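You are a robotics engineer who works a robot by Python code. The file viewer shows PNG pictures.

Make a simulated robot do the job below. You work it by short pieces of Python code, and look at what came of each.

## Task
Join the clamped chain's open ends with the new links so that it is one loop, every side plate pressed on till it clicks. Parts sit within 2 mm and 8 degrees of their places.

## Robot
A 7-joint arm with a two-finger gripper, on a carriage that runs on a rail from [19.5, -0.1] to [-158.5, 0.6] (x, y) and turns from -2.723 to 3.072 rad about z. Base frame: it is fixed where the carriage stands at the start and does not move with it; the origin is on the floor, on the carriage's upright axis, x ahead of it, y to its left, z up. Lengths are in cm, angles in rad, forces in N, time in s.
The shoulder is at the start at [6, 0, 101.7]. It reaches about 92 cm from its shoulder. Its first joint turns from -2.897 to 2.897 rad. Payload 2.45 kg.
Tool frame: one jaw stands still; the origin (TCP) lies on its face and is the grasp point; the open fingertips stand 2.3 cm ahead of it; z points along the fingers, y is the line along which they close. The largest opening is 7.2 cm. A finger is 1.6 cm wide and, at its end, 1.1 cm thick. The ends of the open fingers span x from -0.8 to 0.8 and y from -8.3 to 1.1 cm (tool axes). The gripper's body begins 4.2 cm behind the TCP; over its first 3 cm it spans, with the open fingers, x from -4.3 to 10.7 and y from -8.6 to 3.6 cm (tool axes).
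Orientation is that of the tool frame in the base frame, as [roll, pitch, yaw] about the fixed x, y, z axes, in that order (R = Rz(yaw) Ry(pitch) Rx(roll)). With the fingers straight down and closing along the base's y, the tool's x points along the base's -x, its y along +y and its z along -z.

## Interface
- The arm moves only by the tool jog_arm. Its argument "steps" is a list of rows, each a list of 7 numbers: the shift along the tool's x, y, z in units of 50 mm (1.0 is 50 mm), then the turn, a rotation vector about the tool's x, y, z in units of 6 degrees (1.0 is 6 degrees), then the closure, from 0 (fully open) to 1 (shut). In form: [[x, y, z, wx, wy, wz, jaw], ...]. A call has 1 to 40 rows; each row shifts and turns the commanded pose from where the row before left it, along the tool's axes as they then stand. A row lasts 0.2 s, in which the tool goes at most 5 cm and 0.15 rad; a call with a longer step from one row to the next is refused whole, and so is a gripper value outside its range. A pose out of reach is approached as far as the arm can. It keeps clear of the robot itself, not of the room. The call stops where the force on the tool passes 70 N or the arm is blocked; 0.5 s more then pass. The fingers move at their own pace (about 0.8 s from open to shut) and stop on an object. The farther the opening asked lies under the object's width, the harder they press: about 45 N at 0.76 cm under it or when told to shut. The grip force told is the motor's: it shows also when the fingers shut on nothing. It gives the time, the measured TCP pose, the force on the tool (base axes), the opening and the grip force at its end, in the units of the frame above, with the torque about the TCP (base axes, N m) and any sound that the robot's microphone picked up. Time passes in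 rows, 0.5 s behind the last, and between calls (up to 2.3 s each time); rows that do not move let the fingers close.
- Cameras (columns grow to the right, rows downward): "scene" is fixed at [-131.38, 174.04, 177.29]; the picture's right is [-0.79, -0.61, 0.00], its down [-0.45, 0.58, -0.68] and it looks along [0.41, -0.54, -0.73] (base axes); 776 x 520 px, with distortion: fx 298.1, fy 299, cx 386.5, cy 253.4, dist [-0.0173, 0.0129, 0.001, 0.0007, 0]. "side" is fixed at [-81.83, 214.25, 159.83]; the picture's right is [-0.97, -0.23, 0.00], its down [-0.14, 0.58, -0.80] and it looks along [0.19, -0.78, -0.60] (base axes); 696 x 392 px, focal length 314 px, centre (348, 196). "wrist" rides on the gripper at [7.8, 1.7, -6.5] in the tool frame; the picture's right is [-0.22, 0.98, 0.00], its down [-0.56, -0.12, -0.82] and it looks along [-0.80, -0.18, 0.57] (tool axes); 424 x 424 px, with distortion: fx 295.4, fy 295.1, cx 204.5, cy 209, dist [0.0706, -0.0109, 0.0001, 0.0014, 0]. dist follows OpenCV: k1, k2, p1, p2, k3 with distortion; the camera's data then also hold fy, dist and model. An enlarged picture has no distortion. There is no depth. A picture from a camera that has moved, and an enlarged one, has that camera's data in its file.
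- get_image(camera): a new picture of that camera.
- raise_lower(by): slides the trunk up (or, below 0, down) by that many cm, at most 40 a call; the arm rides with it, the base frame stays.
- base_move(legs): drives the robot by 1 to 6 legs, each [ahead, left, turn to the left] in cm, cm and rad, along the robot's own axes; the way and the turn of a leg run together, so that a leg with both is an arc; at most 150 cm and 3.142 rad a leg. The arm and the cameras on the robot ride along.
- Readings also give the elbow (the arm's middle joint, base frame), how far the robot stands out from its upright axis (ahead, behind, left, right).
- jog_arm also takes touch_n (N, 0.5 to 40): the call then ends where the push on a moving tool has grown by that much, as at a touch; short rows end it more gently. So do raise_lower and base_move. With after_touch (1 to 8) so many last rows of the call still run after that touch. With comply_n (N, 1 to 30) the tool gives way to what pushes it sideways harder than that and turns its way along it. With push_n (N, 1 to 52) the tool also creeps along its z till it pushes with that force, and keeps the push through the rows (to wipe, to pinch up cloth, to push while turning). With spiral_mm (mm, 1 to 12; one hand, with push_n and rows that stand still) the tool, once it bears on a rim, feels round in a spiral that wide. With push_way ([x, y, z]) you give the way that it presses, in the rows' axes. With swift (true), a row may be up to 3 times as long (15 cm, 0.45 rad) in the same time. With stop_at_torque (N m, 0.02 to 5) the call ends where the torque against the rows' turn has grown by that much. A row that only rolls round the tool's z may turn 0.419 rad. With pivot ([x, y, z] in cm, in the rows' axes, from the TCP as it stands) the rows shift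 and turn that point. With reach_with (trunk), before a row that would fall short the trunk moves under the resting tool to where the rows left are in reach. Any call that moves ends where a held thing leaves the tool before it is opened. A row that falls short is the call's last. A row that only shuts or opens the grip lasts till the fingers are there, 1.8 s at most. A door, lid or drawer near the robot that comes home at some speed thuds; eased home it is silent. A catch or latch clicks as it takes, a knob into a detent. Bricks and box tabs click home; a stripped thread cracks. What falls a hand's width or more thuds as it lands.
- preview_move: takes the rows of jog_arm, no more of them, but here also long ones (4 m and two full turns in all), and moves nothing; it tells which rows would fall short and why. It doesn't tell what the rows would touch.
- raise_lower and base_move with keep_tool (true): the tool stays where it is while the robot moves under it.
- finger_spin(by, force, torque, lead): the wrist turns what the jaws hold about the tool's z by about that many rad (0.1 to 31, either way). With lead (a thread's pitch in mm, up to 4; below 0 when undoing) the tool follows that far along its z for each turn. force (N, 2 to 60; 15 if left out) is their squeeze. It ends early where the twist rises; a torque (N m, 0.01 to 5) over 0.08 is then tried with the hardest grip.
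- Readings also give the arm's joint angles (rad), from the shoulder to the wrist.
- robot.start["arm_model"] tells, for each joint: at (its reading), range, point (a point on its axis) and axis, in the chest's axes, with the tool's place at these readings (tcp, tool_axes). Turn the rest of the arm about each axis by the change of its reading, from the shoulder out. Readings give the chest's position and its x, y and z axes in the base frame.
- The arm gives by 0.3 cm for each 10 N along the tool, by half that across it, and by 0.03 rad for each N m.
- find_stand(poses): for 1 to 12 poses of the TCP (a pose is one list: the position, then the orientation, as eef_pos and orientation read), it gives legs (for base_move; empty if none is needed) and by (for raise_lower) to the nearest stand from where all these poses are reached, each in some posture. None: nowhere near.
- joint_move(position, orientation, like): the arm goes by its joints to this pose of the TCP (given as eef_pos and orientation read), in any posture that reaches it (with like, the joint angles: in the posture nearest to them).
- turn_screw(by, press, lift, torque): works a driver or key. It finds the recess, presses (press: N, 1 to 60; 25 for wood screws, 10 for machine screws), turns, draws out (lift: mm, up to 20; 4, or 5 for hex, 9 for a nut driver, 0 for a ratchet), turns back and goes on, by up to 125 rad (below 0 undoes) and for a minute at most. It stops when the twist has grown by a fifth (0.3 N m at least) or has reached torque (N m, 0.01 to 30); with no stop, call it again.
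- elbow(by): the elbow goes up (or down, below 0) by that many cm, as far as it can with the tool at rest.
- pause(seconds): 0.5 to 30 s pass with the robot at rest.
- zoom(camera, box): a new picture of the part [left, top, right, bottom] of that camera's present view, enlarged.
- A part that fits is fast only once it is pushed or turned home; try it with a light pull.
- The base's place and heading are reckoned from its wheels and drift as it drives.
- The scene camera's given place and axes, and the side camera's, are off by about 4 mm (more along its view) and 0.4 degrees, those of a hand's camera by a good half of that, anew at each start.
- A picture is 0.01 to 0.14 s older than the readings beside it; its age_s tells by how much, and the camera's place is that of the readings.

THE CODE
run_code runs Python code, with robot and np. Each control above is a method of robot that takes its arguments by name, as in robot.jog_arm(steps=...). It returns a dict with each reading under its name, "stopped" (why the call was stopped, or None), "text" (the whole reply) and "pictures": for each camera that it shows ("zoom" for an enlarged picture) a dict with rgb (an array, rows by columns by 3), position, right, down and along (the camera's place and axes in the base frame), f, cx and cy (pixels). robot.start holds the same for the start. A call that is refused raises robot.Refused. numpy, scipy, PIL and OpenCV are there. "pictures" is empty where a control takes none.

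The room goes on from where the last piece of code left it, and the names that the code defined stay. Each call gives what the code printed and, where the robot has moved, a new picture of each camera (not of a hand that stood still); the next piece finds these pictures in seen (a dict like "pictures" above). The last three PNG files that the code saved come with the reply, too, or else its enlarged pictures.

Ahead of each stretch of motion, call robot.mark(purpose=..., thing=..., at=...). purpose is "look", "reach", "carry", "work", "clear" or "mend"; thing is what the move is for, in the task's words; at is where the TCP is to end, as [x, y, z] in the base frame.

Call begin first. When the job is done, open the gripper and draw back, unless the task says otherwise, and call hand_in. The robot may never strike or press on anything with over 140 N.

Request:
begin()

```text
The code runs in /workdir/runs/start0.
time_s: 0.0
eef_pos: [47.34, 14.23, 110.92]
orientation: [3.14, -0.001, -3.141]
wrist_force: [-1.0, 0.7, -0.7]
moment: [0.03, -0.02, 0.02]
gripper_width: 7.2
grasp_force: 0.0
joint angles: [-0.079, 0.241, 0.304, 1.806, -0.443, 1.302, 0.045]
elbow: [18.81, 2.08, 140.45]
trunk travel left (down, up): [-50.0, 9.0]
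robot x, y, heading: [-0.03, -0.22, -0.001]
stands out: [52.6, 179.5, 22.5, 21.8]
chest position: [-0.05, -0.11, 101.55]
chest axes: [[1.0, 0.0, 0.0], [0.0, 1.0, 0.0], [0.0, 0.0, 1.0]]
at 0 s; pictures: scene, wrist, side
```

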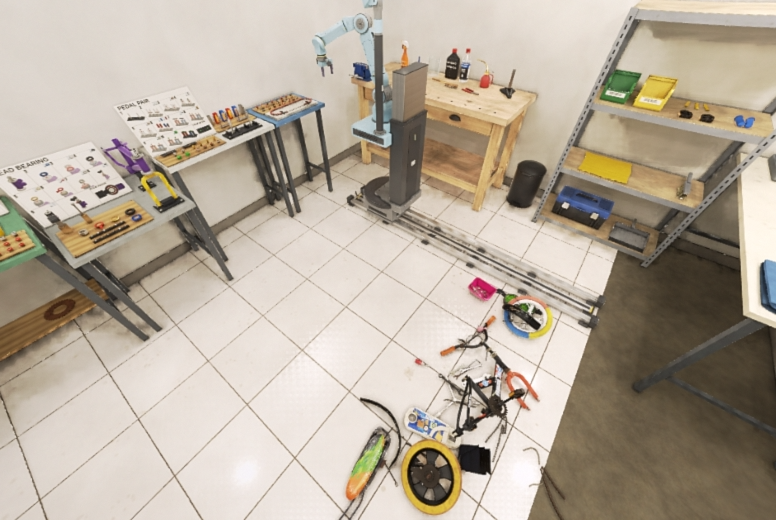

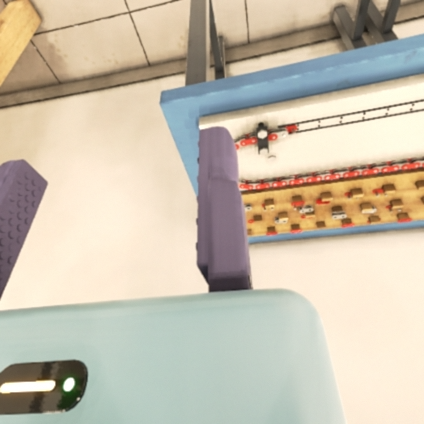

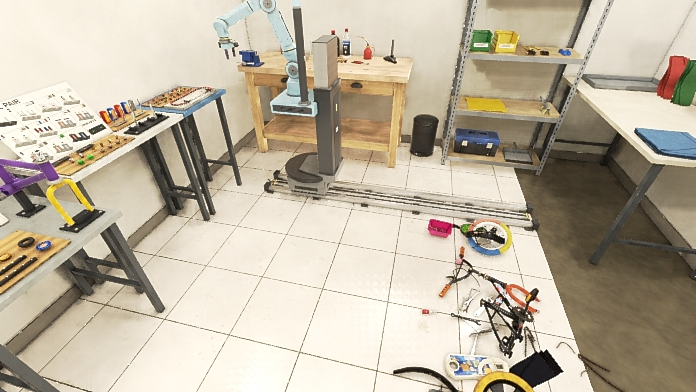

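```python
import numpy as np, cv2, json
from PIL import Image
print(robot.start.keys())
for k,v in robot.start.items():
    if k not in('pictures',): print(k, v)
for c,p in robot.start['pictures'].items():
    print(c,{k:v for k,v in p.items() if k!='rgb'})
def save(rgb,name): Image.fromarray(np.asarray(rgb).astype(np.uint8)).save(name)
z1=robot.zoom(camera='scene',box=[240,80,340,140]); save(z1['pictures']['zoom']['rgb'],'a.png')
z2=robot.zoom(camera='side',box=[135,70,235,125]); save(z2['pictures']['zoom']['rgb'],'b.png')
z3=robot.zoom(camera='wrist',box=[200,60,424,260]); save(z3['pictures']['zoom']['rgb'],'c.png')
for z in (z1,z2,z3): print({k:(v if k!='rgb' else v.shape) for k,v in z['pictures']['zoom'].items()})
```

```text
dict_keys(['stopped', 'text', 'time_s', 'eef_pos', 'orientation', 'wrist_force', 'moment', 'gripper_width', 'grasp_force', 'joint angles', 'elbow', 'trunk travel left (down, up)', 'robot x, y, heading', 'stands out', 'chest position', 'chest axes', 'pictures', 'arm_model'])
stopped None
text time_s: 0.0
eef_pos: [47.34, 14.23, 110.92]
orientation: [3.14, -0.001, -3.141]
wrist_force: [-1.0, 0.7, -0.7]
moment: [0.03, -0.02, 0.02]
gripper_width: 7.2
grasp_force: 0.0
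joint angles: [-0.079, 0.241, 0.304, 1.806, -0.443, 1.302, 0.045]
elbow: [18.81, 2.08, 140.45]
trunk travel left (down, up): [-50.0, 9.0]
robot x, y, heading: [-0.03, -0.22, -0.001]
stands out: [52.6, 179.5, 22.5, 21.8]
chest position: [-0.05, -0.11, 101.55]
chest axes: [[1.0, 0.0, 0.0], [0.0, 1.0, 0.0], [0.0, 0.0, 1.0]]
time_s 0.0
eef_pos [47.34, 14.23, 110.92]
orientation [3.14, -0.001, -3.141]
wrist_force [-1.0, 0.7, -0.7]
moment [0.03, -0.02, 0.02]
gripper_width 7.2
grasp_force 0.0
joint angles [-0.079, 0.241, 0.304, 1.806, -0.443, 1.302, 0.045]
elbow [18.81, 2.08, 140.45]
trunk travel left (down, up) [-50.0, 9.0]
robot x, y, heading [-0.03, -0.22, -0.001]
stands out [52.6, 179.5, 22.5, 21.8]
chest position [-0.05, -0.11, 101.55]
chest axes [[1.0, 0.0, 0.0], [0.0, 1.0, 0.0], [0.0, 0.0, 1.0]]
arm_model {'at': [-0.07871, 0.24138, 0.30369, 1.80607, -0.44349, 1.30289, 0.0452], 'range': [[-2.86234, 2.86234], [-1.46608, 2.05949], [-2.56563, 2.56563], [0.03491, 2.56563], [-2.86234, 2.86234], [-2.86234, 2.86234], [-3.00197, 3.00197]], 'point': [[6.0, 0.0, -16.84], [6.0, 0.0, 0.0], [8.9, 0.23, 11.82], [19.12, 2.18, 38.54], [29.31, 6.28, 37.3], [47.38, 14.14, 27.42], [47.38, 14.14, 20.42]], 'axis': [[0.0, 0.0, -1.0], [-0.0786, 0.9969, 0.0], [0.2383, 0.0188, 0.971], [-0.3646, 0.9284, 0.0715], [0.8198, 0.3564, -0.4482], [-0.0392, 0.8655, -0.4994], [0.0003, 0.0009, -1.0]], 'slides': [False, False, False, False, False, False, False], 'tcp': [47.39, 14.16, 9.26], 'tool_axes': [[-1.0, -0.0002, -0.0003], [-0.0002, 1.0, 0.0009], [0.0003, 0.0009, -1.0]]}
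scene {'position': array([-131.38,  174.04,  177.29]), 'right': array([-0.7932, -0.609 ,  0.    ]), 'down': array([-0.4457,  0.5805, -0.6814]), 'along': array([ 0.415 , -0.5405, -0.7319]), 'f': 298.1, 'cx': 386.5, 'cy': 253.4, 'fy': 299.0, 'dist': array([-0.0173,  0.0129,  0.001 ,  0.0007,  0.    ]), 'model': 'radial', 'age_s': 0.048}
wrist {'position': array([ 39.81,  15.69, 117.46]), 'right': array([0.218 , 0.976 , 0.0023]), 'down': array([ 0.5587, -0.1267,  0.8196]), 'along': array([ 0.8002, -0.1773, -0.5729]), 'f': 295.4, 'cx': 204.5, 'cy': 209.0, 'fy': 295.1, 'dist': array([ 0.0706, -0.0109,  0.0001,  0.0014,  0.    ]), 'model': 'radial', 'age_s': 0.036}
side {'position': array([-81.83, 214.25, 159.83]), 'right': array([-0.9727, -0.2321,  0.    ]), 'down': array([-0.1383,  0.5797, -0.803 ]), 'along': array([ 0.1864, -0.7811, -0.596 ]), 'f': 313.8, 'cx': 348.0, 'cy': 196.0, 'age_s': 0.019}
{'position': array([-131.38,  174.04,  177.29]), 'right': array([-0.7932, -0.609 ,  0.    ]), 'down': array([-0.4457,  0.5805, -0.6814]), 'along': array([ 0.415 , -0.5405, -0.7319]), 'f': 2290.5, 'cx': 1135.0, 'cy': 1365.5, 'age_s': 0.048, 'rgb': (519, 776, 3)}
{'position': array([-81.83, 214.25, 159.83]), 'right': array([-0.9727, -0.2321,  0.    ]), 'down': array([-0.1383,  0.5797, -0.803 ]), 'along': array([ 0.1864, -0.7811, -0.596 ]), 'f': 2184.1, 'cx': 1482.5, 'cy': 881.6, 'age_s': 0.019, 'rgb': (392, 696, 3)}
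{'position': array([ 39.81,  15.69, 117.46]), 'right': array([0.218 , 0.976 , 0.0023]), 'down': array([ 0.5587, -0.1267,  0.8196]), 'along': array([ 0.8002, -0.1773, -0.5729]), 'f': 579.9, 'cx': 8.7, 'cy': 305.9, 'age_s': 0.036, 'rgb': (424, 424, 3)}
at 0 s; pictures: a.png, b.png, c.png
```

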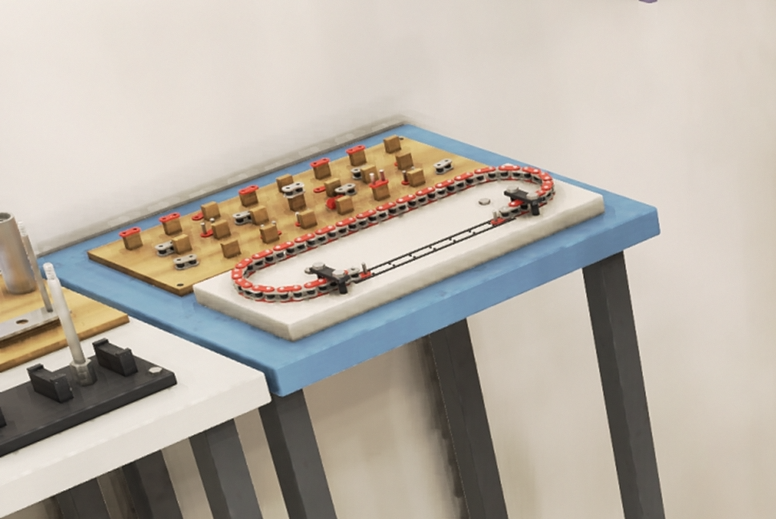

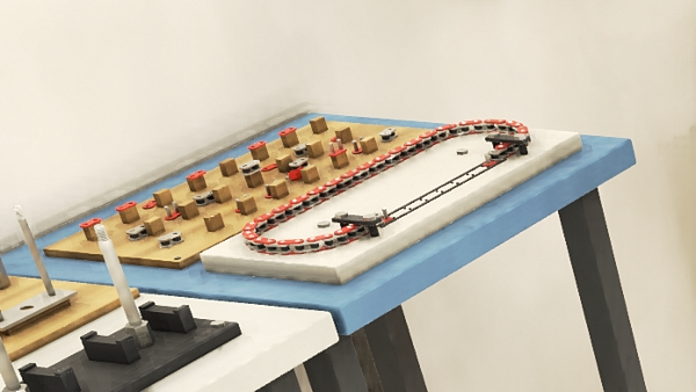

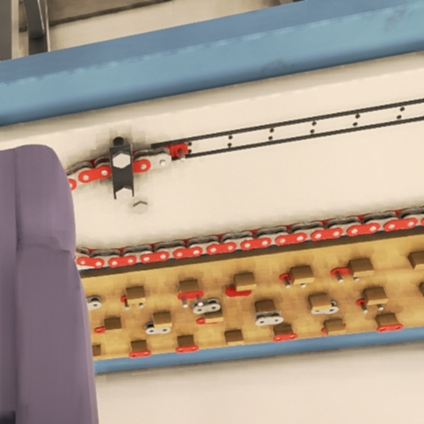

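```python
def zoom(cam,box,name=None,scale=1):
    z=robot.zoom(camera=cam,box=list(box))['pictures']['zoom']
    if name:
        im=Image.fromarray(z['rgb'])
        if scale!=1: im=im.resize((int(im.width*scale),int(im.height*scale)),Image.BICUBIC)
        im.save(name)
    return z
za=zoom('wrist',[240,100,320,180],'a.png',2)
zb=zoom('wrist',[240,165,330,255],'b.png',2)
zc=zoom('wrist',[330,160,424,254],'c.png',2)
```

```text
at 0 s; pictures: a.png, b.png, c.png
```

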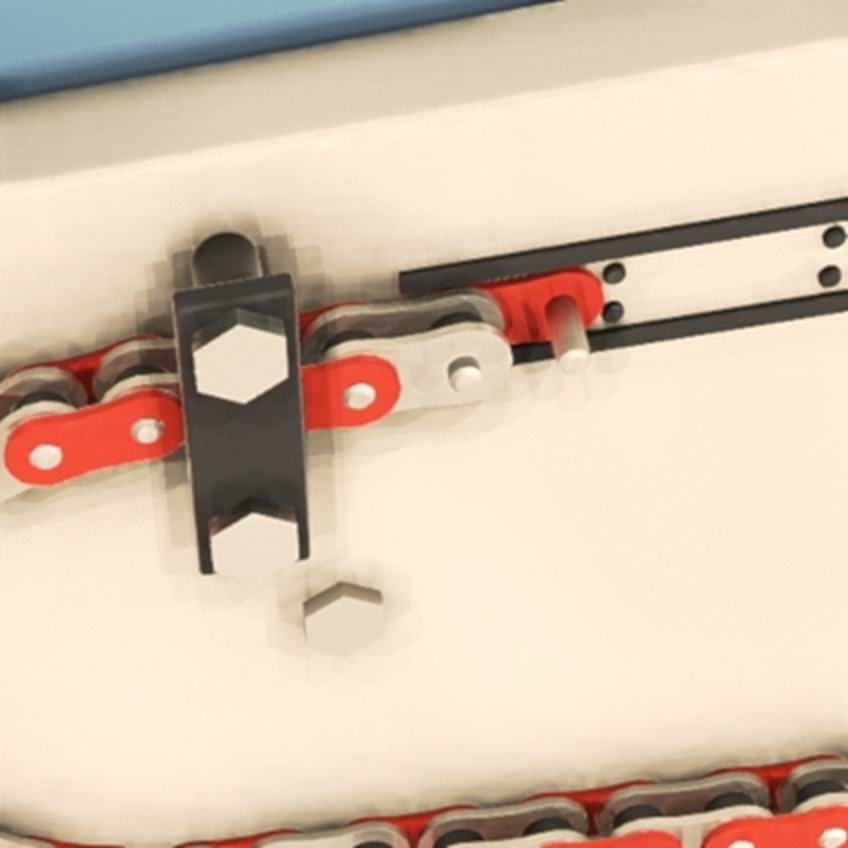

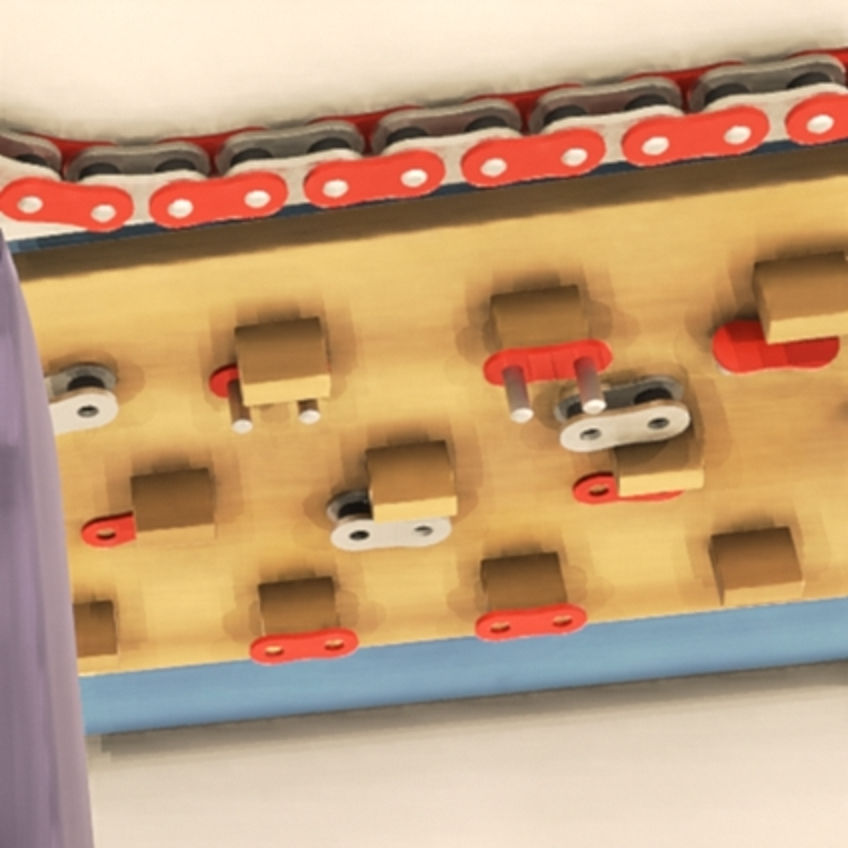

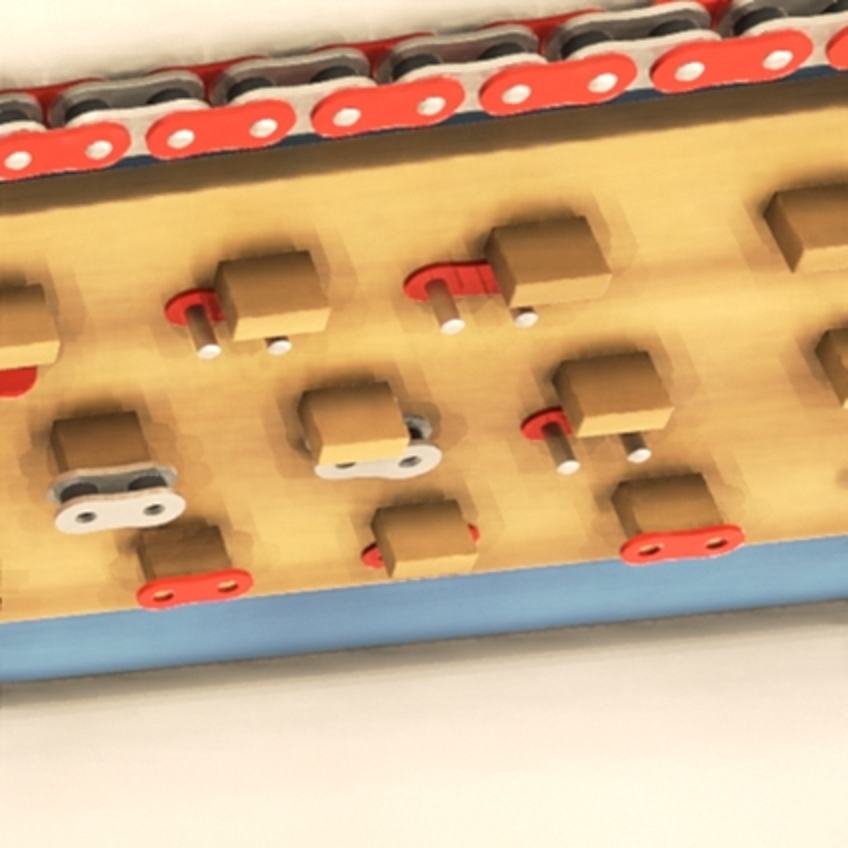

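```python
zd=zoom('scene',[250,90,310,125],'a.png',1.6)
ze=zoom('side',[142,84,202,114],'b.png',1.8)
zf=zoom('side',[165,84,225,114],'c.png',1.8)
```

```text
at 0 s; pictures: a.png, b.png, c.png
```

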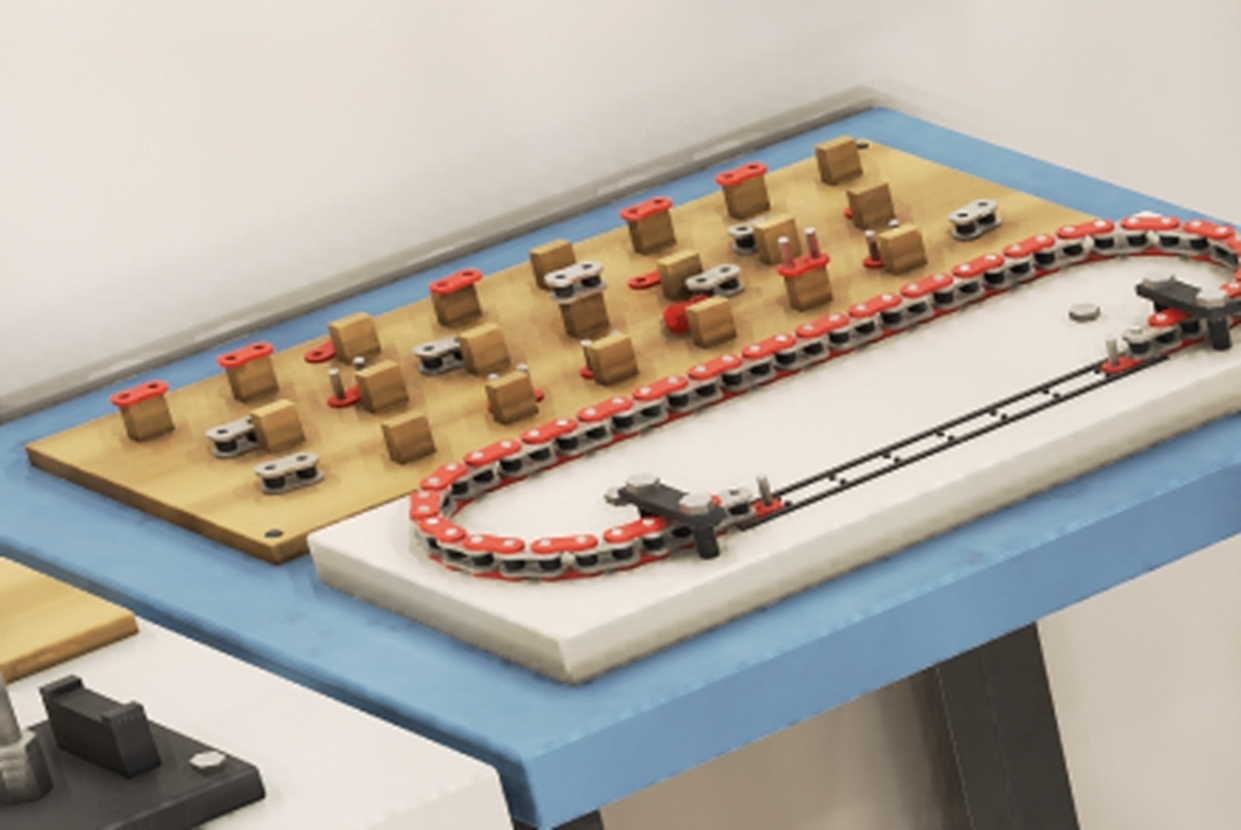

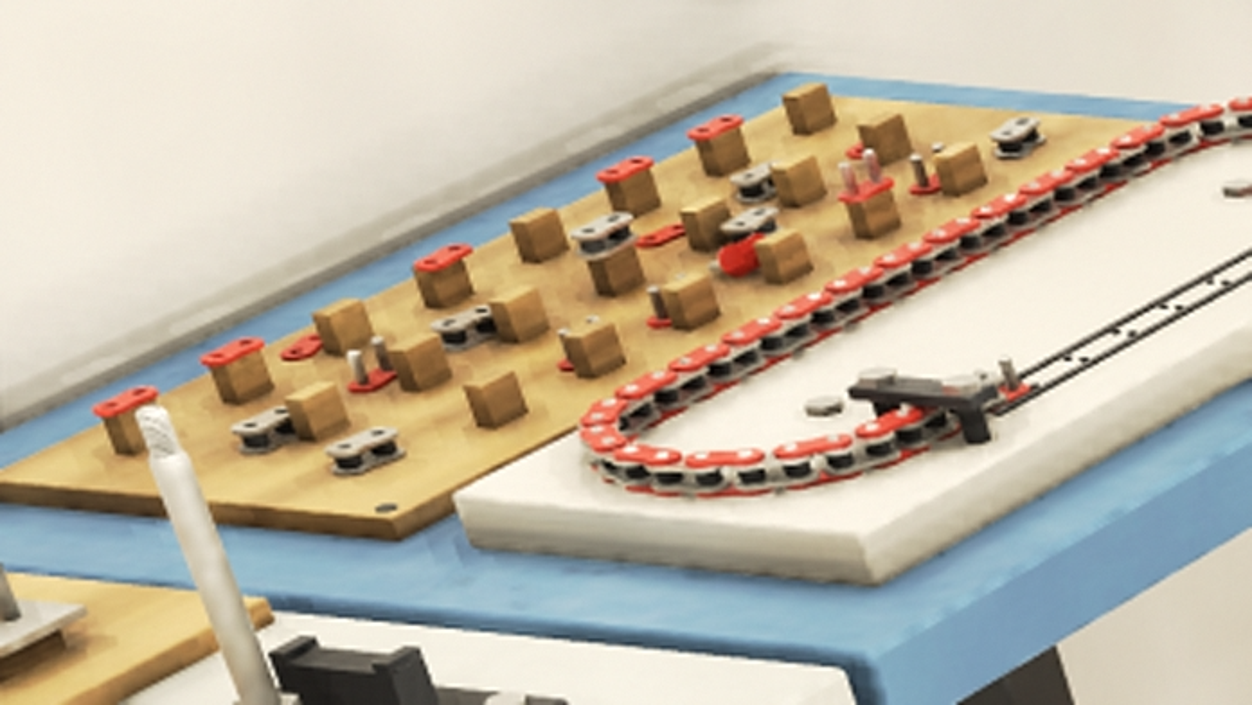

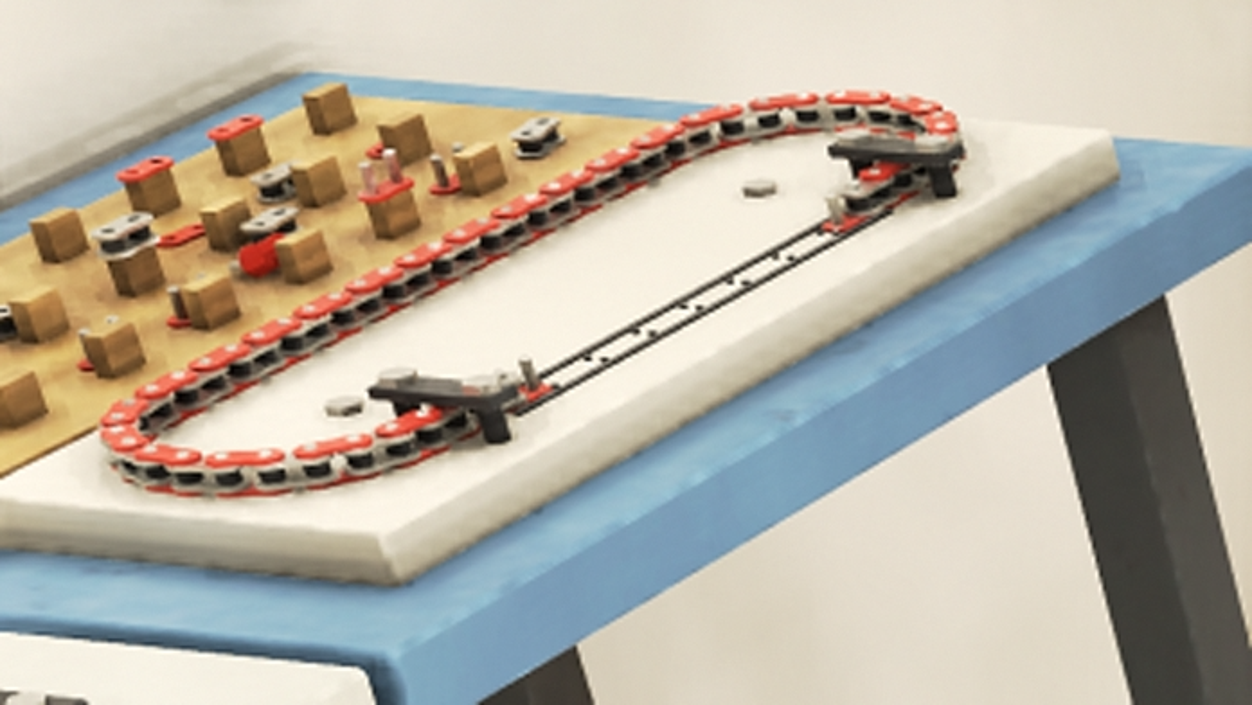

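```python
from scipy.spatial.transform import Rotation as Rot
def ray(p,u,v):
    f=p['f']; fy=p.get('fy',f)
    x=(u-p['cx'])/f; y=(v-p['cy'])/fy
    if 'dist' in p:
        K=np.array([[f,0,p['cx']],[0,fy,p['cy']],[0,0,1]])
        x,y=cv2.undistortPoints(np.array([[[u,v]]],float),K,np.array(p['dist'],float))[0,0]
    d=x*np.array(p['right'])+y*np.array(p['down'])+np.array(p['along'])
    return np.array(p['position'],float), d/np.linalg.norm(d)
def tri(rays):
    A=np.zeros((3,3));b=np.zeros(3)
    for o,d in rays:
        M=np.eye(3)-np.outer(d,d);A+=M;b+=M@o
    X=np.linalg.solve(A,b)
    return X,[round(float(np.linalg.norm(np.cross(X-o,d))),3) for o,d in rays]
def onz(p,u,v,z):
    o,d=ray(p,u,v); return o+d*(z-o[2])/d[2]
def proj(p,X):
    X=np.atleast_2d(X)-p['position']
    c=np.stack([X@p['right'],X@p['down'],X@p['along']],-1)
    x=c[:,0]/c[:,2];y=c[:,1]/c[:,2]
    if 'dist' in p:
        k1,k2,p1,p2,k3=p['dist'];r2=x*x+y*y;g=1+k1*r2+k2*r2**2+k3*r2**3
        x,y=x*g+2*p1*x*y+p2*(r2+2*x*x), y*g+p1*(r2+2*y*y)+2*p2*x*y
    return np.stack([p['f']*x+p['cx'],p.get('fy',p['f'])*y+p['cy']],-1)
np.set_printoptions(precision=3,suppress=True,linewidth=150)
# free pin top at -y end
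print(tri([ray(za,574/2,356/2),ray(zd,1111/1.6,339/1.6),ray(zf,832/1.8,197/1.8)]))
print('bolt',tri([ray(za,344/2,622/2),ray(zd,1084/1.6,311/1.6),ray(zf,759/1.8,186/1.8)]))
print('other end pin',tri([ray(zd,762/1.6,478/1.6),ray(zf,525/1.8,360/1.8)]))
print('pinlink on block',tri([ray(zb,521/2,411/2),ray(zd,811/1.6,233/1.6),ray(zf,389/1.8,153/1.8)]))
print('pinlink on block',tri([ray(zb,594/2,405/2),ray(zd,783/1.6,241/1.6),ray(zf,364/1.8,165/1.8)]))
print('plate corner',tri([ray(zd,563/1.6,640/1.6),ray(zf,382/1.8,535/1.8)]))
print('board corner',tri([ray(zd,276/1.6,548/1.6),ray(ze,398/1.8,518/1.8)]))
print('board corner',tri([ray(zd,868/1.6,140/1.6),ray(ze,835/1.8,98/1.8)]))
print('table corner',tri([ray(zd,530/1.6,762/1.6),ray(ze,865/1.8,660/1.8)]))
print('table corner',tri([ray(zd,878/1.6,107/1.6),ray(ze,786/1.8,73/1.8)]))
zg=zoom('wrist',[0,130,130,330],'a.png',2)
zh=zoom('wrist',[160,110,290,310],'b.png',2)
zi=zoom('scene',[305,35,350,85],'c.png',1.5)
```

```text
(array([67.973, 21.259, 87.177]), [0.16, 0.599, 0.501])
bolt (array([72.997, 18.408, 86.249]), [0.168, 0.594, 0.481])
other end pin (array([70.493, 35.574, 86.1  ]), [0.19, 0.19])
pinlink on block (array([84.699, 21.719, 87.579]), [0.234, 0.594, 0.489])
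pinlink on block (array([84.731, 23.032, 87.617]), [0.234, 0.59, 0.504])
plate corner (array([67.435, 47.492, 84.934]), [0.165, 0.165])
board corner (array([84.539, 47.455, 83.955]), [0.162, 0.162])
board corner (array([98.443,  7.421, 84.088]), [0.406, 0.406])
table corner (array([65.119, 51.573, 82.651]), [0.103, 0.103])
table corner (array([105.225,   1.672,  82.61 ]), [0.237, 0.237])
at 0 s; pictures: a.png, b.png, c.png
```

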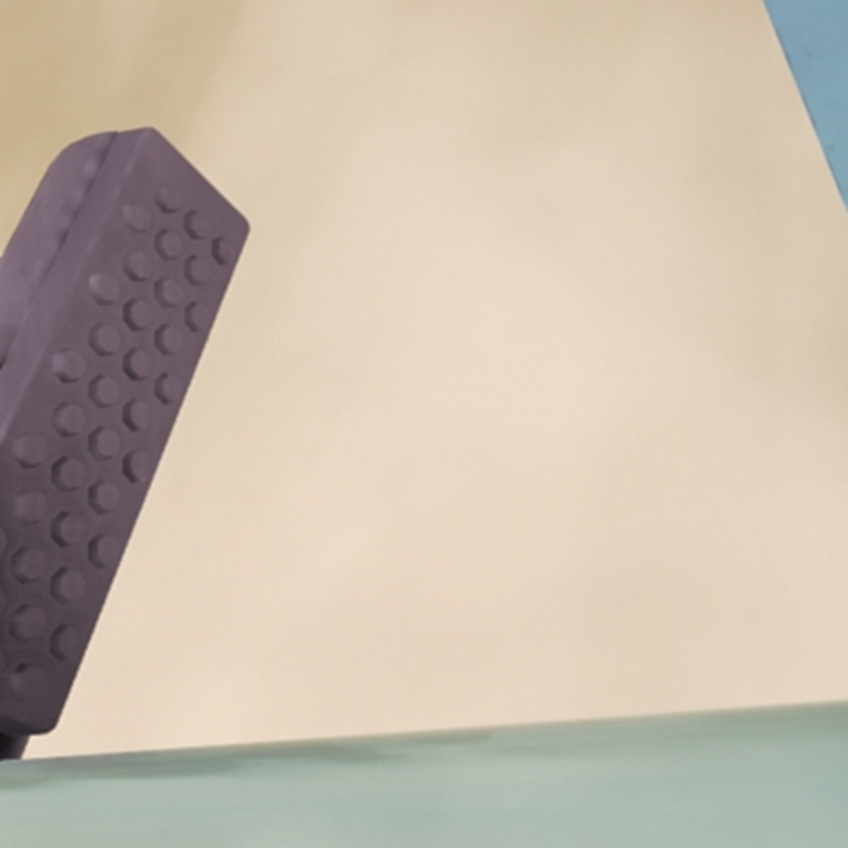

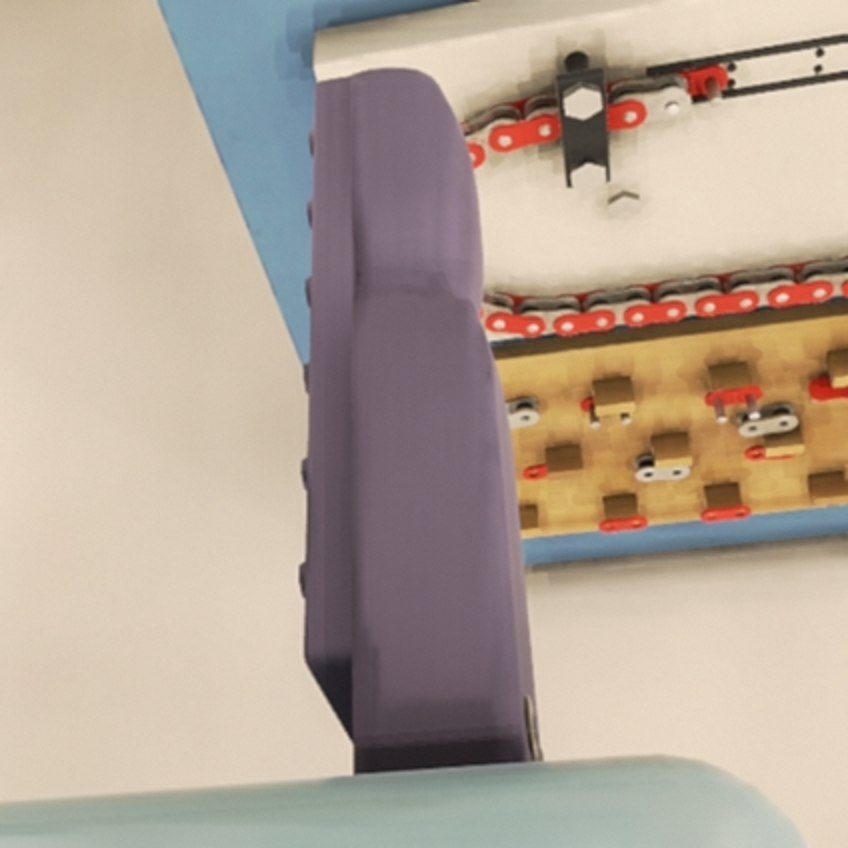

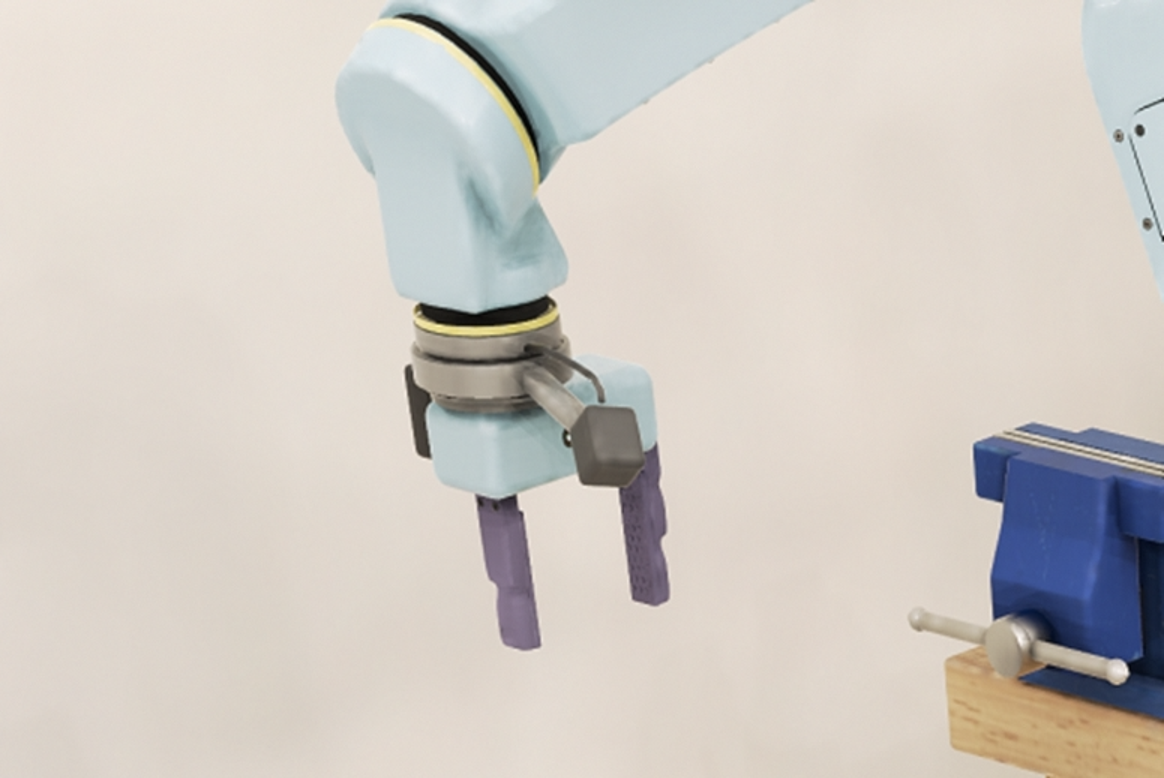

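```python
ptsb=[(180,208),(258,199),(335,188),(415,178),(494,167),(575,156),(656,145),(738,134),(819,123)]
ptsc=[(18,160),(99,149),(181,138),(264,127),(347,116),(432,105),(516,94),(604,82),(690,71),(778,59)]
for z in (86,87,88):
    P=np.array([onz(zb,u/2,v/2,z) for u,v in ptsb]+[onz(zc,u/2,v/2,z) for u,v in ptsc])
    print(z,P[0],P[8],P[9],P[-1],np.linalg.norm(P[8]-P[0])/8,np.linalg.norm(P[-1]-P[9])/9)
for nm,zz,(u,v) in [('plate2',zb,(304,646)),('plate3',zb,(531,622)),('plate5',zc,(195,589)),('plate7',zc,(682,544)),('inner4',zc,(120,513)),('pl',zb,(549,362))]:
    print(nm,onz(zz,u/2,v/2,86.3))
print('pin',onz(za,574/2,356/2,87.2))
```

```text
86 [79.487 16.17  86.   ] [79.587 27.037 86.   ] [79.606 27.062 86.   ] [79.721 39.348 86.   ] 1.3583500325200195 1.3651413674314172
87 [78.226 16.155 87.   ] [78.322 26.676 87.   ] [78.341 26.7   87.   ] [78.452 38.596 87.   ] 1.3151729812638202 1.3217484441182756
88 [76.965 16.14  88.   ] [77.058 26.315 88.   ] [77.076 26.339 88.   ] [77.183 37.844 88.   ] 1.2719959300076211 1.2783555208051356
plate2 [95.169 17.739 86.3  ]
plate3 [95.214 22.621 86.3  ]
plate5 [95.058 32.328 86.3  ]
plate7 [95.434 42.187 86.3  ]
inner4 [91.504 30.296 86.3  ]
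pl [85.322 22.68  86.3  ]
pin [67.929 21.413 87.2  ]
at 0 s; pictures: none, as the robot has not moved
```

```python
def ori(R): return Rot.from_matrix(R).as_euler('xyz').tolist()
def Rdown(yaw):
    return Rot.from_euler('xyz',[np.pi,0,yaw]).as_matrix()
for P in ([67,20,90],[67,38,90],[83,18,89],[83,42,89],[88,15,89],[88,30,89],[88,44,89],[93.5,13,89],[93.5,22,89],[93.5,32,89],[93.5,46,89]):
    for yaw in (np.pi,np.pi/2,-np.pi/2):
        r=robot.find_stand(poses=[P+[np.pi,0,yaw]])
        print(P,round(yaw,2),r['text'].replace('\n',' | ')[:200])
```

```text
[67, 20, 90] 3.14 legs: [[7.88, -0.03, 0.0]] | by: 0.0
[67, 20, 90] 1.57 legs: [[7.88, -0.03, 0.0]] | by: 0.0
[67, 20, 90] -1.57 legs: [[7.88, -0.03, 0.0]] | by: 0.0
[67, 38, 90] 3.14 legs: [[19.26, -0.08, 0.0]] | by: 0.0
[67, 38, 90] 1.57 legs: [[19.26, -0.08, 0.0]] | by: 0.0
[67, 38, 90] -1.57 legs: [[19.26, -0.08, 0.0]] | by: 0.0
[83, 18, 89] 3.14 legs: [[19.26, -0.08, 0.0]] | by: 0.0
[83, 18, 89] 1.57 legs: [[19.26, -0.08, 0.0]] | by: 0.0
[83, 18, 89] -1.57 legs: [[19.26, -0.08, 0.0]] | by: 0.0
[83, 42, 89] 3.14 legs: None | by: None
[83, 42, 89] 1.57 legs: None | by: None
[83, 42, 89] -1.57 legs: None | by: None
[88, 15, 89] 3.14 legs: [[19.26, -0.08, 0.0]] | by: 0.0
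[88, 15, 89] 1.57 legs: [[19.26, -0.08, 0.0]] | by: 0.0
[88, 15, 89] -1.57 legs: [[19.26, -0.08, 0.0]] | by: 0.0
[88, 30, 89] 3.14 legs: [[19.26, -0.08, 0.0], [0.0, 0.0, 0.262]] | by: 0.0
[88, 30, 89] 1.57 legs: [[19.26, -0.08, 0.0], [0.0, 0.0, 0.262]] | by: 0.0
[88, 30, 89] -1.57 legs: [[19.26, -0.08, 0.0], [0.0, 0.0, 0.262]] | by: 0.0
[88, 44, 89] 3.14 legs: None | by: None
[88, 44, 89] 1.57 legs: None | by: None
[88, 44, 89] -1.57 legs: None | by: None
[93.5, 13, 89] 3.14 legs: [[19.26, -0.08, 0.0]] | by: 0.0
[93.5, 13, 89] 1.57 legs: [[19.26, -0.08, 0.0]] | by: 0.0
[93.5, 13, 89] -1.57 legs: [[19.26, -0.08, 0.0]] | by: 0.0
[93.5, 22, 89] 3.14 legs: None | by: None
[93.5, 22, 89] 1.57 legs: None | by: None
[93.5, 22, 89] -1.57 legs: None | by: None
[93.5, 32, 89] 3.14 legs: None | by: None
[93.5, 32, 89] 1.57 legs: None | by: None
[93.5, 32, 89] -1.57 legs: None | by: None
[93.5, 46, 89] 3.14 legs: None | by: None
[93.5, 46, 89] 1.57 legs: None | by: None
[93.5, 46, 89] -1.57 legs: None | by: None
at 0 s; pictures: scene, wrist, side
```

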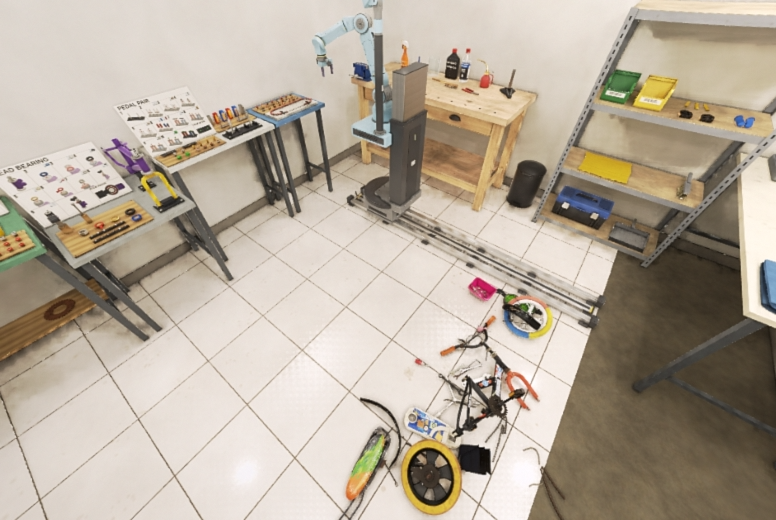

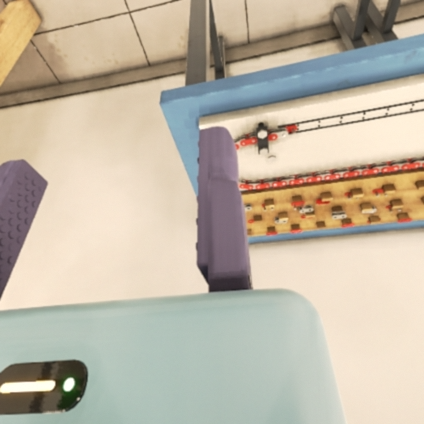

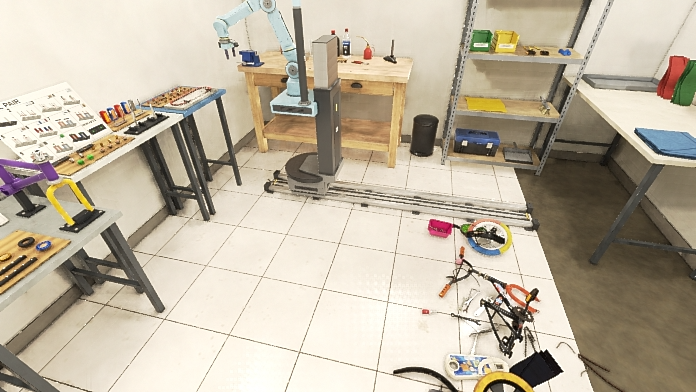

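```python
AM=robot.start['arm_model']
q0=np.array(AM['at']);PT=np.array(AM['point']);AX=np.array(AM['axis']);AX/=np.linalg.norm(AX,axis=1)[:,None];RNG=np.array(AM['range'])
def fk_chest(q):
    R=np.eye(3);t=np.zeros(3);pts=[]
    for i in range(7):
        pts.append(R@PT[i]+t)
        Ri=Rot.from_rotvec(AX[i]*(q[i]-q0[i])).as_matrix()
        t=R@(PT[i]-Ri@PT[i])+t;R=R@Ri
    return R@np.array(AM['tcp'])+t,R@np.array(AM['tool_axes']).T,np.array(pts)
for q4 in (0.035,0.1,0.2,0.3,0.4,0.5,0.6):
    p,R,pts=fk_chest([0,1.2,0,q4,0,0,0]);print(q4,np.linalg.norm(pts[5]-pts[1]),pts[3],pts[5],p)
print(fk_chest(np.zeros(7)))
sc=robot.start['pictures']['scene'];sd=robot.start['pictures']['side'];wr=robot.start['pictures']['wrist']
print('wall foot',onz(wr,10,107,0),onz(wr,160,81,0),onz(wr,330,40,0),onz(sc,345,160,0),onz(sc,250,205,0))
print('bench legs',onz(sc,366,162,0),onz(sc,476,211,0),onz(sd,264,152,0),onz(sd,391,167,0))
print('post',tri([ray(z1['pictures']['zoom'],48,266),ray(z2['pictures']['zoom'],103,226)]))
```

```text
0.035 73.12768269931865 [45.219 -0.004 11.141] [74.562 -0.    25.433] [91.706  0.002 31.423]
0.1 73.29716618927274 [45.219 -0.004 11.141] [75.429  0.    23.497] [92.925  0.003 28.361]
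0.2 73.40857512191927 [45.219 -0.004 11.141] [76.512  0.001 20.419] [94.406  0.003 23.512]
0.3 73.33875326968476 [45.219 -0.004 11.141] [77.281  0.001 17.249] [95.396  0.004 18.54 ]
0.4 73.08788160076917 [45.219 -0.004 11.141] [77.731  0.001 14.017] [95.884  0.005 13.493]
0.5 72.65661054277908 [45.219 -0.004 11.141] [77.856  0.002 10.757] [95.865  0.005  8.423]
0.6 72.04605899961295 [45.219 -0.004 11.141] [77.655  0.002  7.501] [95.341  0.006  3.381]
(array([ 5.997,  0.005, 91.165]), array([[ 1., -0., -0.],
       [ 0.,  1., -0.],
       [ 0.,  0.,  1.]]), array([[  6.   ,   0.   , -16.84 ],
       [  6.   ,   0.   ,  -0.   ],
       [  5.999,   0.001,  12.173],
       [  9.828,  -0.003,  40.59 ],
       [  6.003,  -0.001,  50.961],
       [  6.003,   0.002,  73.005],
       [  6.005,  -0.005,  80.005]]))
wall foot [105.363 -89.228   0.   ] [107.008 -18.431   0.   ] [106.14   49.334  -0.   ] [ 96.199 -43.925   0.   ] [112.019  72.731   0.   ]
bench legs [ 74.134 -55.223   0.   ] [-64.41  -51.008   0.   ] [ 72.301 -50.34    0.   ] [-61.647 -51.162   0.   ]
post (array([71.706, 66.925, 95.322]), [0.182, 0.182])
at 0 s; pictures: none, as the robot has not moved
```

```python
LOG=[]
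def pose_of(r):
    return np.array(r['eef_pos'],float),Rot.from_euler('xyz',r['orientation']).as_matrix()
robot.mark(purpose='reach',thing='the chain and the new links',at=[54.2,35.0,110.9])
r=robot.base_move(legs=[[19.5,-0.08,0.0],[0,0,0.5]])
print(r['text']); print(r['pictures'].keys())
last=r
```

```text
time_s: 3.1
eef_pos: [54.06, 35.05, 110.93]
orientation: [-3.141, 0.0, -2.642]
wrist_force: [0.6, -0.5, 1.3]
moment: [0.02, 0.0, 0.0]
gripper_width: 7.2
grasp_force: 0.0
joint angles: [-0.079, 0.241, 0.304, 1.806, -0.443, 1.304, 0.045]
elbow: [34.82, 10.99, 140.23]
trunk travel left (down, up): [-50.0, 9.0]
robot x, y, heading: [19.53, 0.11, 0.497]
stands out: [52.6, 180.0, 106.6, 21.9]
chest position: [19.25, -0.17, 101.74]
chest axes: [[0.8777, 0.4791, 0.0], [-0.4791, 0.8777, 0.0001], [0.0001, 0.0, 1.0]]
dict_keys([])
at 3 s; pictures: scene, wrist, side
```

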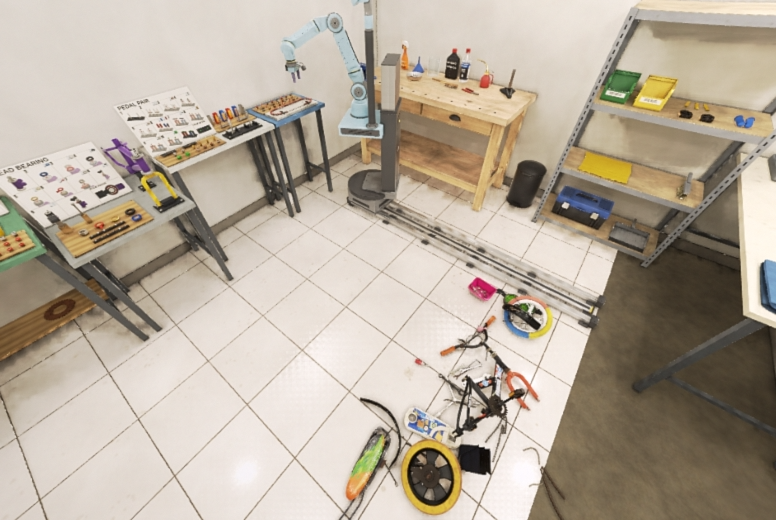

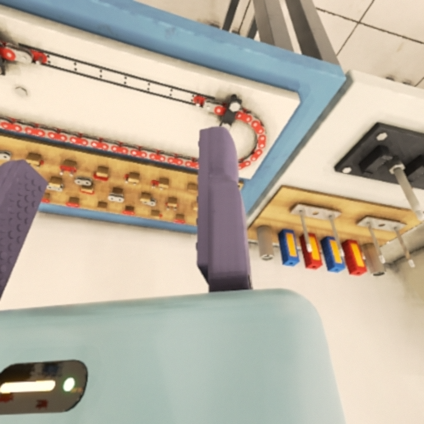

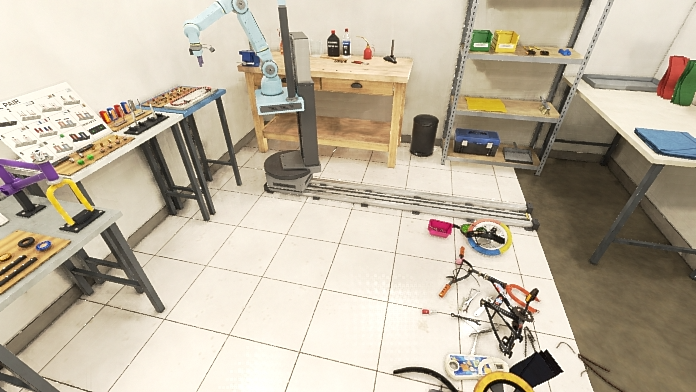

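```python
import time, pickle
FM=1772.0
def mosaic(box=(0,0,424,290),step=64,size=70):
    """stitch 6x zooms of the wrist camera to one pinhole picture"""
    l,t,rr,b=box
    nx=max(1,int(np.ceil((rr-l-size)/step))+1);ny=max(1,int(np.ceil((b-t-size)/step))+1)
    xs=np.linspace(l,max(l,rr-size),nx);ys=np.linspace(t,max(t,b-size),ny)
    W=H=2544;cx=204.5*6;cy=209*6
    acc=np.zeros((H,W,3),np.float32);wt=np.zeros((H,W),np.float32);zs=[]
    for y in ys:
        for x in xs:
            z=robot.zoom(camera='wrist',box=[float(x),float(y),float(x+size),float(y+size)])['pictures']['zoom'];zs.append(z)
            s=FM/z['f'];M=np.array([[s,0,cx-s*z['cx']],[0,s,cy-s*z['cy']]])
            h,w=z['rgb'].shape[:2]
            ww=np.outer(np.minimum(np.arange(h)+.5,np.arange(h)[::-1]+.5).clip(0,25),np.minimum(np.arange(w)+.5,np.arange(w)[::-1]+.5).clip(0,25)).astype(np.float32)
            a=cv2.warpAffine(z['rgb'].astype(np.float32),M,(W,H),flags=cv2.INTER_LINEAR,borderMode=cv2.BORDER_REPLICATE);k=cv2.warpAffine(ww,M,(W,H),flags=cv2.INTER_LINEAR)
            acc+=a*k[...,None];wt+=k
    img=(acc/np.maximum(wt,1e-6)[...,None]).clip(0,255).astype(np.uint8)
    out={k:np.array(zs[0][k],float) for k in('position','right','down','along')}
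    out.update(f=FM,cx=cx,cy=cy,rgb=img,spread=float(np.ptp([z['position'] for z in zs],axis=0).max()),zs=[(z['f'],z['cx'],z['cy']) for z in zs])
    return out
t0=time.time()
m1=mosaic((0,20,280,240))
print(time.time()-t0,m1['spread'],m1['position'],m1['zs'][:3])
def crop(m,box,name,scale=1.0):
    l,t,r_,b=[int(v) for v in box]
    im=Image.fromarray(m['rgb']).crop((l,t,r_,b))
    if scale!=1: im=im.resize((int(im.width*scale),int(im.height*scale)),Image.BICUBIC)
    im.save(name)
crop(m1,(0,120,1700,1450),'a.png')
```

```text
21.513874530792236 0.0 [ 46.57  32.79 117.34] [(1849.7, 1237.7, 1143.5), (1828.0, 918.1, 1140.3), (1813.1, 601.1, 1137.2)]
at 3 s; pictures: a.png
```

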